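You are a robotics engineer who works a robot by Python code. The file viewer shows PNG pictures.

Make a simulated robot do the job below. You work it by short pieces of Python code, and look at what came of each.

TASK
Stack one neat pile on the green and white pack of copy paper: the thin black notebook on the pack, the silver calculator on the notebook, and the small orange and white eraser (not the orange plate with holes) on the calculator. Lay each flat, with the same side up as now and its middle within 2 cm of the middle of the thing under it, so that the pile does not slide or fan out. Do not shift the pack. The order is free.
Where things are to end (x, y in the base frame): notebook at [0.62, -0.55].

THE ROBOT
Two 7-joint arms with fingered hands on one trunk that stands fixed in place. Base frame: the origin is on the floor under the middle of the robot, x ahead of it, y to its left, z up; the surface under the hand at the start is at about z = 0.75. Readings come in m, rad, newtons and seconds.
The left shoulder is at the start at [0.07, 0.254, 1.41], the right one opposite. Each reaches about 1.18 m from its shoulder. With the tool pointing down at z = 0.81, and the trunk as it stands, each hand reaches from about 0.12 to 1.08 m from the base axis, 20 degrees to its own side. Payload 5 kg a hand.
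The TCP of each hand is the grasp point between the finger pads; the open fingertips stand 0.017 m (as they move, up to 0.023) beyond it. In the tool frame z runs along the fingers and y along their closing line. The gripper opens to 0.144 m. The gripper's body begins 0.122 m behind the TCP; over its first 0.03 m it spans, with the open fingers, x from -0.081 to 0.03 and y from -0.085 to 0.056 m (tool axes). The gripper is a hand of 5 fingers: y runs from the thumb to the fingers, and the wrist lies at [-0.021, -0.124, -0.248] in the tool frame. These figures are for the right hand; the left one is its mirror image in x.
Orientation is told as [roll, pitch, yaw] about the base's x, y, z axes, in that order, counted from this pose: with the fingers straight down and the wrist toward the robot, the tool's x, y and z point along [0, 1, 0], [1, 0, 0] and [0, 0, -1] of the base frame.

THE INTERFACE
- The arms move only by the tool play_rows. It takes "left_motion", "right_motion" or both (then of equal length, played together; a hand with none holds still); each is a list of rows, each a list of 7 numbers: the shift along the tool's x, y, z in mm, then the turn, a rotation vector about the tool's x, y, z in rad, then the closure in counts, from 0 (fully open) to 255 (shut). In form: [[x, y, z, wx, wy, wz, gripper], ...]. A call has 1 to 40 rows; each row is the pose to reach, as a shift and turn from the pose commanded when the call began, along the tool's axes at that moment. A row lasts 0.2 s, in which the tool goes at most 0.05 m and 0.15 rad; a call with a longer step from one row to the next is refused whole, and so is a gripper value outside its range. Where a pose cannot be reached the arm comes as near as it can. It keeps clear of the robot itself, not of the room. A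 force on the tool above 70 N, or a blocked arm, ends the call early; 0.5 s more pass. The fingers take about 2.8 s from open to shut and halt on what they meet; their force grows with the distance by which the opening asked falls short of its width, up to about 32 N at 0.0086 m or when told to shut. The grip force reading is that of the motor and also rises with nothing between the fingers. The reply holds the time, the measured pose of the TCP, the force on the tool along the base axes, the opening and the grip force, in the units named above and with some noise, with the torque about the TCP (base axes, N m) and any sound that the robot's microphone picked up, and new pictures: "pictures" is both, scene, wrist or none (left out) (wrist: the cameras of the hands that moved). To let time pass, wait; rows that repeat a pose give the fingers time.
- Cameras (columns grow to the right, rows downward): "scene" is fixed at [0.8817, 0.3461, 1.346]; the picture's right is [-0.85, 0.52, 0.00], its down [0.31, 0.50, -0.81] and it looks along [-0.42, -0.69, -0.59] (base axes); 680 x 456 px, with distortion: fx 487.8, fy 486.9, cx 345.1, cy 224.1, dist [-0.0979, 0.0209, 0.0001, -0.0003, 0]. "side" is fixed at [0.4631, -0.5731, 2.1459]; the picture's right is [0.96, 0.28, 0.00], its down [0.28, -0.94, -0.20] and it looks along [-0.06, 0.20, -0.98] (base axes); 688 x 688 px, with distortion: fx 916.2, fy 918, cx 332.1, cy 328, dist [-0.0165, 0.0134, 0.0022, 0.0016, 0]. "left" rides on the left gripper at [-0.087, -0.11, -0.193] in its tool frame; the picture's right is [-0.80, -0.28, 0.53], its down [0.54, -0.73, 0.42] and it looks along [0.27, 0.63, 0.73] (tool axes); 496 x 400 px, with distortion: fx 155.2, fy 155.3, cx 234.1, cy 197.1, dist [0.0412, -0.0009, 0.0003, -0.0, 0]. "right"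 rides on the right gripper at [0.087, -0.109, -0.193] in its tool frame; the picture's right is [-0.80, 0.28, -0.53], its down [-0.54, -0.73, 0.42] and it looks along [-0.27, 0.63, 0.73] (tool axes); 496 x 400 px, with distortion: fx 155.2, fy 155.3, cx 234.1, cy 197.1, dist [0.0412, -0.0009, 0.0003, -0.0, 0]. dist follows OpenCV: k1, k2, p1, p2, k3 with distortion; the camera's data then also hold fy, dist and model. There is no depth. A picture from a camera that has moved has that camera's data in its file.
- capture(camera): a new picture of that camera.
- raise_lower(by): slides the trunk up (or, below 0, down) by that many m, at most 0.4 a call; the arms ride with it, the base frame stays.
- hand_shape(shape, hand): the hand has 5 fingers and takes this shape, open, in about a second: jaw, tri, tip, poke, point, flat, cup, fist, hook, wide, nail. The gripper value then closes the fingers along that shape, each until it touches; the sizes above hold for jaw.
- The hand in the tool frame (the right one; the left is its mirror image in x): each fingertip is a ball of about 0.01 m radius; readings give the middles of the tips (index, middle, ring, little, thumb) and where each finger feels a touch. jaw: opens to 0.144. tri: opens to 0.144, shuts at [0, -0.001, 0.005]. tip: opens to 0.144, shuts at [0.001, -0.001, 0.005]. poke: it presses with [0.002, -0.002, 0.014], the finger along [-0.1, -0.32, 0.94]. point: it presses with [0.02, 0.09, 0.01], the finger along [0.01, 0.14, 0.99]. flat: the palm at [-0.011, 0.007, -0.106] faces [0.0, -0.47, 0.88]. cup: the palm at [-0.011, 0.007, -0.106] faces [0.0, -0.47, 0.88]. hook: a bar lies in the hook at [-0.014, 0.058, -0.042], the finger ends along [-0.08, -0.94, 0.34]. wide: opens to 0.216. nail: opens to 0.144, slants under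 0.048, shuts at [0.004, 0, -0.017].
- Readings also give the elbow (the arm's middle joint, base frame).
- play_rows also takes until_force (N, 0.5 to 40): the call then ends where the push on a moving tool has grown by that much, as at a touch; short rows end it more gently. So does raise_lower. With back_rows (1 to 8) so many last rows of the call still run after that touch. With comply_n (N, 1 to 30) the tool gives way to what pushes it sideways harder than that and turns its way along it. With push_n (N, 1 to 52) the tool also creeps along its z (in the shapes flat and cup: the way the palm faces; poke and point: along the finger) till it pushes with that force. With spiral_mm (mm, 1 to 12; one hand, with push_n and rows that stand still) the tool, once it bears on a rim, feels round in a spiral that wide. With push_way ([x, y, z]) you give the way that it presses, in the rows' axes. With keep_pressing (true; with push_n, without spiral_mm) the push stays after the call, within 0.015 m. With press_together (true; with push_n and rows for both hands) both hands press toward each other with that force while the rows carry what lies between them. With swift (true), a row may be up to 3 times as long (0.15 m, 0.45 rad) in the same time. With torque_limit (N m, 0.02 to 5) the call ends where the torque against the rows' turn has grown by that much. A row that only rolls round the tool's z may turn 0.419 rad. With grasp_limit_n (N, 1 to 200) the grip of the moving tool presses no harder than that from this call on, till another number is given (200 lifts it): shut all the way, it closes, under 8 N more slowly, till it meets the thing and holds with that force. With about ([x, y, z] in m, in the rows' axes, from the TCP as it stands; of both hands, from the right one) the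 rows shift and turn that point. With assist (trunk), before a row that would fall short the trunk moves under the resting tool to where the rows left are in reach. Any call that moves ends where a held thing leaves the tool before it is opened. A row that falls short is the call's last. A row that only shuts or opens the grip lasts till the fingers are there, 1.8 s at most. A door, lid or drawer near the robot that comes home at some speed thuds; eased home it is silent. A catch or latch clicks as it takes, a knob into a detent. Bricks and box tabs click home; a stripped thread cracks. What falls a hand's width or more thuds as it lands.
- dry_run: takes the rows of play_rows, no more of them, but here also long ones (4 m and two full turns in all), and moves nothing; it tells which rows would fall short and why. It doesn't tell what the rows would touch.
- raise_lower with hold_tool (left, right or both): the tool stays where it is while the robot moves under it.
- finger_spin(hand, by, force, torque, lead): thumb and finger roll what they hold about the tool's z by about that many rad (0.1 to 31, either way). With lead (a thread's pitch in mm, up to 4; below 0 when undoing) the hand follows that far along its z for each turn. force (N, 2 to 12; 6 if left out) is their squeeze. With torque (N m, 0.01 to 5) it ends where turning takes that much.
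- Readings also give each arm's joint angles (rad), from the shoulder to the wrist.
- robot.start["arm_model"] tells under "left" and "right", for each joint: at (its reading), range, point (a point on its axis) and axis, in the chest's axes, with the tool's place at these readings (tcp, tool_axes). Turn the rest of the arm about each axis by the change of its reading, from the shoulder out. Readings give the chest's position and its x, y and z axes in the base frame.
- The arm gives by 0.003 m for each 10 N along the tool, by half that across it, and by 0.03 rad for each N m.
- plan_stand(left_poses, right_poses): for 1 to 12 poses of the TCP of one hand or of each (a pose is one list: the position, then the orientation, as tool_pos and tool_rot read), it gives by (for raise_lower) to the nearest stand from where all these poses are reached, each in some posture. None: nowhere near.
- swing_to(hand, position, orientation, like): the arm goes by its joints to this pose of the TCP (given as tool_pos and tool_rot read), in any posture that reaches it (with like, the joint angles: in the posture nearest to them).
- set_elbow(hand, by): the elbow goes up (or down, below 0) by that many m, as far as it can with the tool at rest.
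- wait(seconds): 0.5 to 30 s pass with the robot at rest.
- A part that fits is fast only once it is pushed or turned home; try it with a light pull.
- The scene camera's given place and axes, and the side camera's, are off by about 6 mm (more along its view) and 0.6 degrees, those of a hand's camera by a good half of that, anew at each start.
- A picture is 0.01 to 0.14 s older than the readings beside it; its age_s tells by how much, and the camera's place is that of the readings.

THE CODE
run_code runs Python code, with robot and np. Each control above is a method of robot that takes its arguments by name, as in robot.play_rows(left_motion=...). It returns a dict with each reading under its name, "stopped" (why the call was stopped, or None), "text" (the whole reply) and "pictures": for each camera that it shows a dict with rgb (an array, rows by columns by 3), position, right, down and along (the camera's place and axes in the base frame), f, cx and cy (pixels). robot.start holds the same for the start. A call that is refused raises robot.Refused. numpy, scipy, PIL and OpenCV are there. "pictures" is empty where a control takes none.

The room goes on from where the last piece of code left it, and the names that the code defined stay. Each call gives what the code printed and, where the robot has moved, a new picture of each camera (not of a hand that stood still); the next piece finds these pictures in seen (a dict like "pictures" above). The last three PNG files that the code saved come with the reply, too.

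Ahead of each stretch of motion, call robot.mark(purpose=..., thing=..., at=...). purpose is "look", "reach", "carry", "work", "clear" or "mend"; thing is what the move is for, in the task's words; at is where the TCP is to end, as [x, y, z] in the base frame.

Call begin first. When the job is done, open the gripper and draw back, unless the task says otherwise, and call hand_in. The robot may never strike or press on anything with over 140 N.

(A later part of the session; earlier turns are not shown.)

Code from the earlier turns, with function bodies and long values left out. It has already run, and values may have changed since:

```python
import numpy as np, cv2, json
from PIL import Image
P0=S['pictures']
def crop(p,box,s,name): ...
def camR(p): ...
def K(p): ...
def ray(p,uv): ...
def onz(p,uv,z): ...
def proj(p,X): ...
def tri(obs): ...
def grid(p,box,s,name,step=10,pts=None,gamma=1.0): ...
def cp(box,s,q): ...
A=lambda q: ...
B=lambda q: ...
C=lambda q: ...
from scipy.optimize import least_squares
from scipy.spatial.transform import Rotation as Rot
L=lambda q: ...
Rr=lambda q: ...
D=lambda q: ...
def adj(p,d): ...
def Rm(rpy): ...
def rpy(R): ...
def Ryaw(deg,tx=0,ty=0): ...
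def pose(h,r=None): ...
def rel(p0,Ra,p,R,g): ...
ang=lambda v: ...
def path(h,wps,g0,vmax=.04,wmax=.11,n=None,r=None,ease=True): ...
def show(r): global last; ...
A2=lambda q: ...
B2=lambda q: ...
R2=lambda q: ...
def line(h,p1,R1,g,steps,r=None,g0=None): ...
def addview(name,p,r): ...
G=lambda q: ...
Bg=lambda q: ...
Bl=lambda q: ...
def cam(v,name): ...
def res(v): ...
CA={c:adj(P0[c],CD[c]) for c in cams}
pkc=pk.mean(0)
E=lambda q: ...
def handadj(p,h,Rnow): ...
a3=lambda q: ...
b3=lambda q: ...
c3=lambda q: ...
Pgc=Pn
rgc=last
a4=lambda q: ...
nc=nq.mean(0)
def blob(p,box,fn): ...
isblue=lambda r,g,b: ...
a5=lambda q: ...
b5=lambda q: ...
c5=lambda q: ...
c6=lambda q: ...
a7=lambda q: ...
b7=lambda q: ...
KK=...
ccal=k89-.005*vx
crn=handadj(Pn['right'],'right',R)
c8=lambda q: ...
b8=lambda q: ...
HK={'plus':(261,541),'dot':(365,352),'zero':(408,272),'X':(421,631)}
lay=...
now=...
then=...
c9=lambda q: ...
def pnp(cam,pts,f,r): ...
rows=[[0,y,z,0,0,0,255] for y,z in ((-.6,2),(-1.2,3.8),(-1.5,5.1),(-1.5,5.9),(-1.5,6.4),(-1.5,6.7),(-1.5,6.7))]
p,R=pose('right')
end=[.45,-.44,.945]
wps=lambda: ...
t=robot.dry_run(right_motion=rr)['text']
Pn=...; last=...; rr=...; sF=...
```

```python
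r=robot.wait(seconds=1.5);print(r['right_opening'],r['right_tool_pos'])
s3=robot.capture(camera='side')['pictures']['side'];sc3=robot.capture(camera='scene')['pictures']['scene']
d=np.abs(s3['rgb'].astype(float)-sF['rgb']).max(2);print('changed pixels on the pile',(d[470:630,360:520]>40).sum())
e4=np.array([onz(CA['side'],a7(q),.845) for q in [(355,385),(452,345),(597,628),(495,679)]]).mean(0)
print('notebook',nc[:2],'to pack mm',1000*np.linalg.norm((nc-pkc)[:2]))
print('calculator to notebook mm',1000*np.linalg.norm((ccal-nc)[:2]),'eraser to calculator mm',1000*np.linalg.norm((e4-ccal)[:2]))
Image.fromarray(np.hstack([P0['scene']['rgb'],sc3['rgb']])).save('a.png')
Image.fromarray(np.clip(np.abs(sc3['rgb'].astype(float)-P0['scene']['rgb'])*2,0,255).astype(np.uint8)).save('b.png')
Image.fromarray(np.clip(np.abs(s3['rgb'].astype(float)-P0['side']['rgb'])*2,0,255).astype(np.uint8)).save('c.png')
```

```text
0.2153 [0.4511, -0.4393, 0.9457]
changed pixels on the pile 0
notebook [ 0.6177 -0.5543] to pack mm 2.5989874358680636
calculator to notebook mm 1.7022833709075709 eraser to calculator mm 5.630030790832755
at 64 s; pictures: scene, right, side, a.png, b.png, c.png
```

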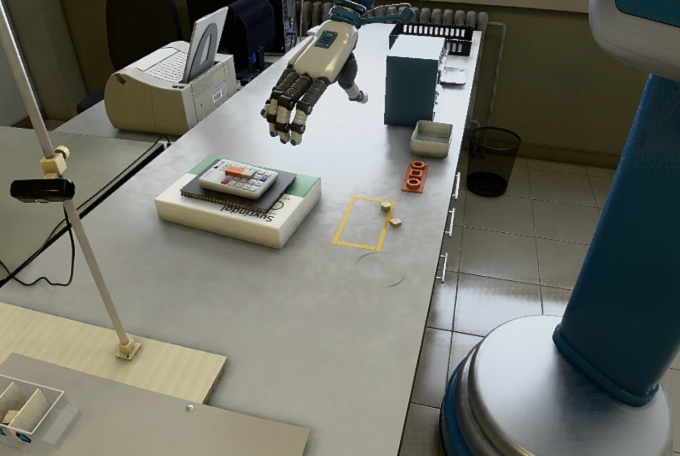

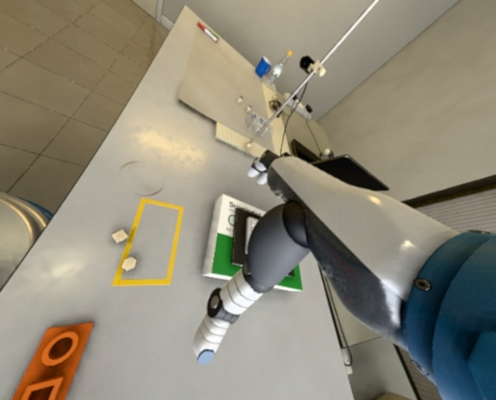

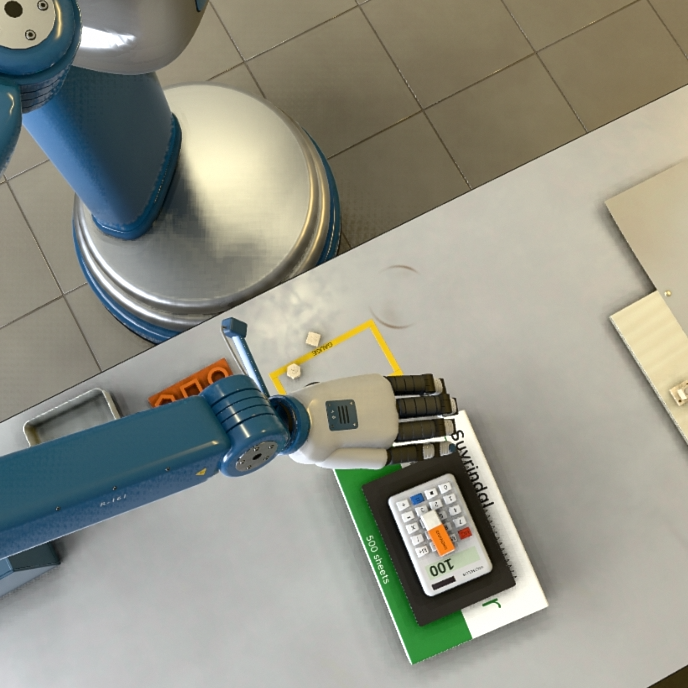

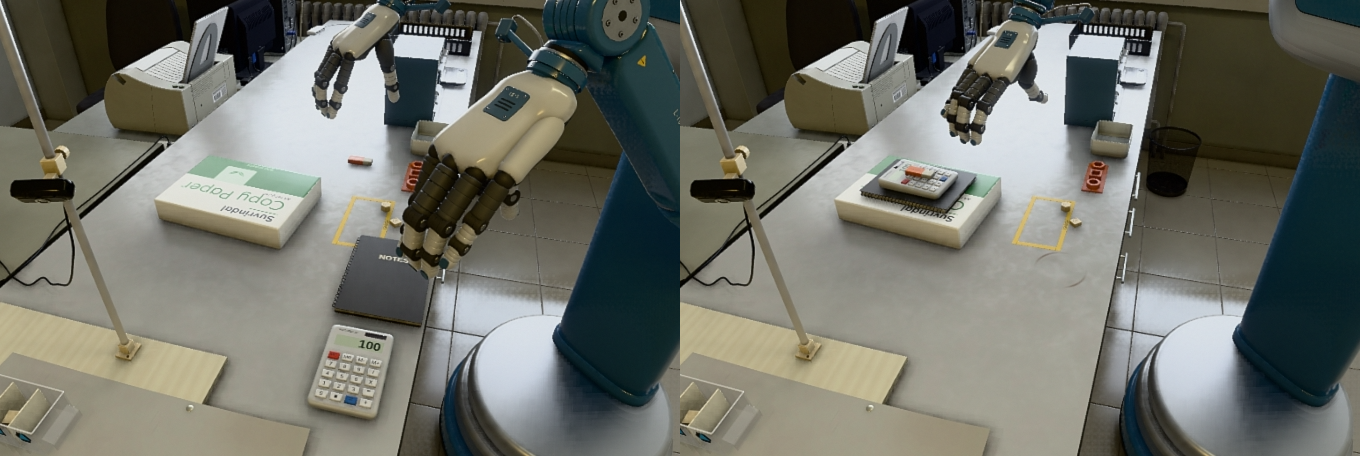

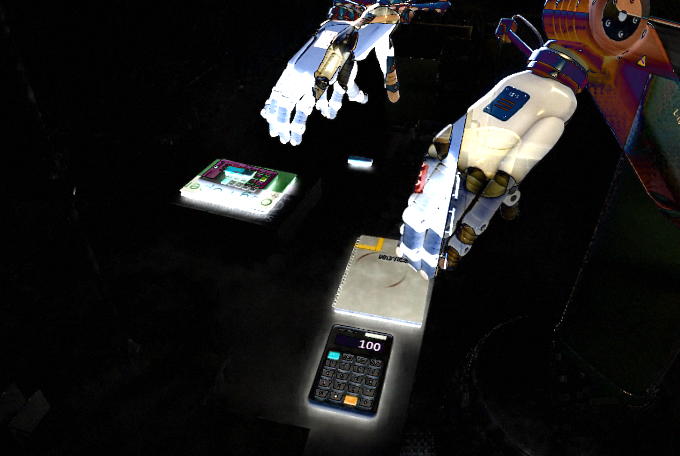

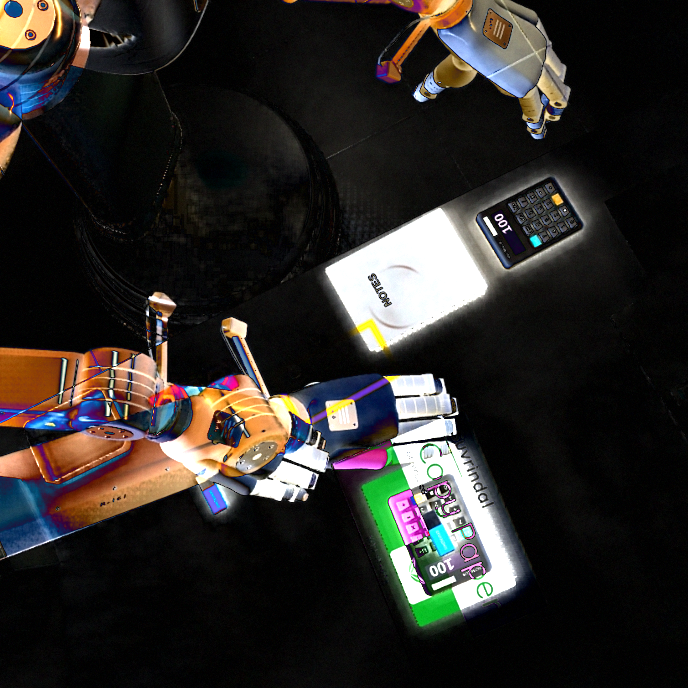

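Request:
hand_in()

```text
Handed in.
```

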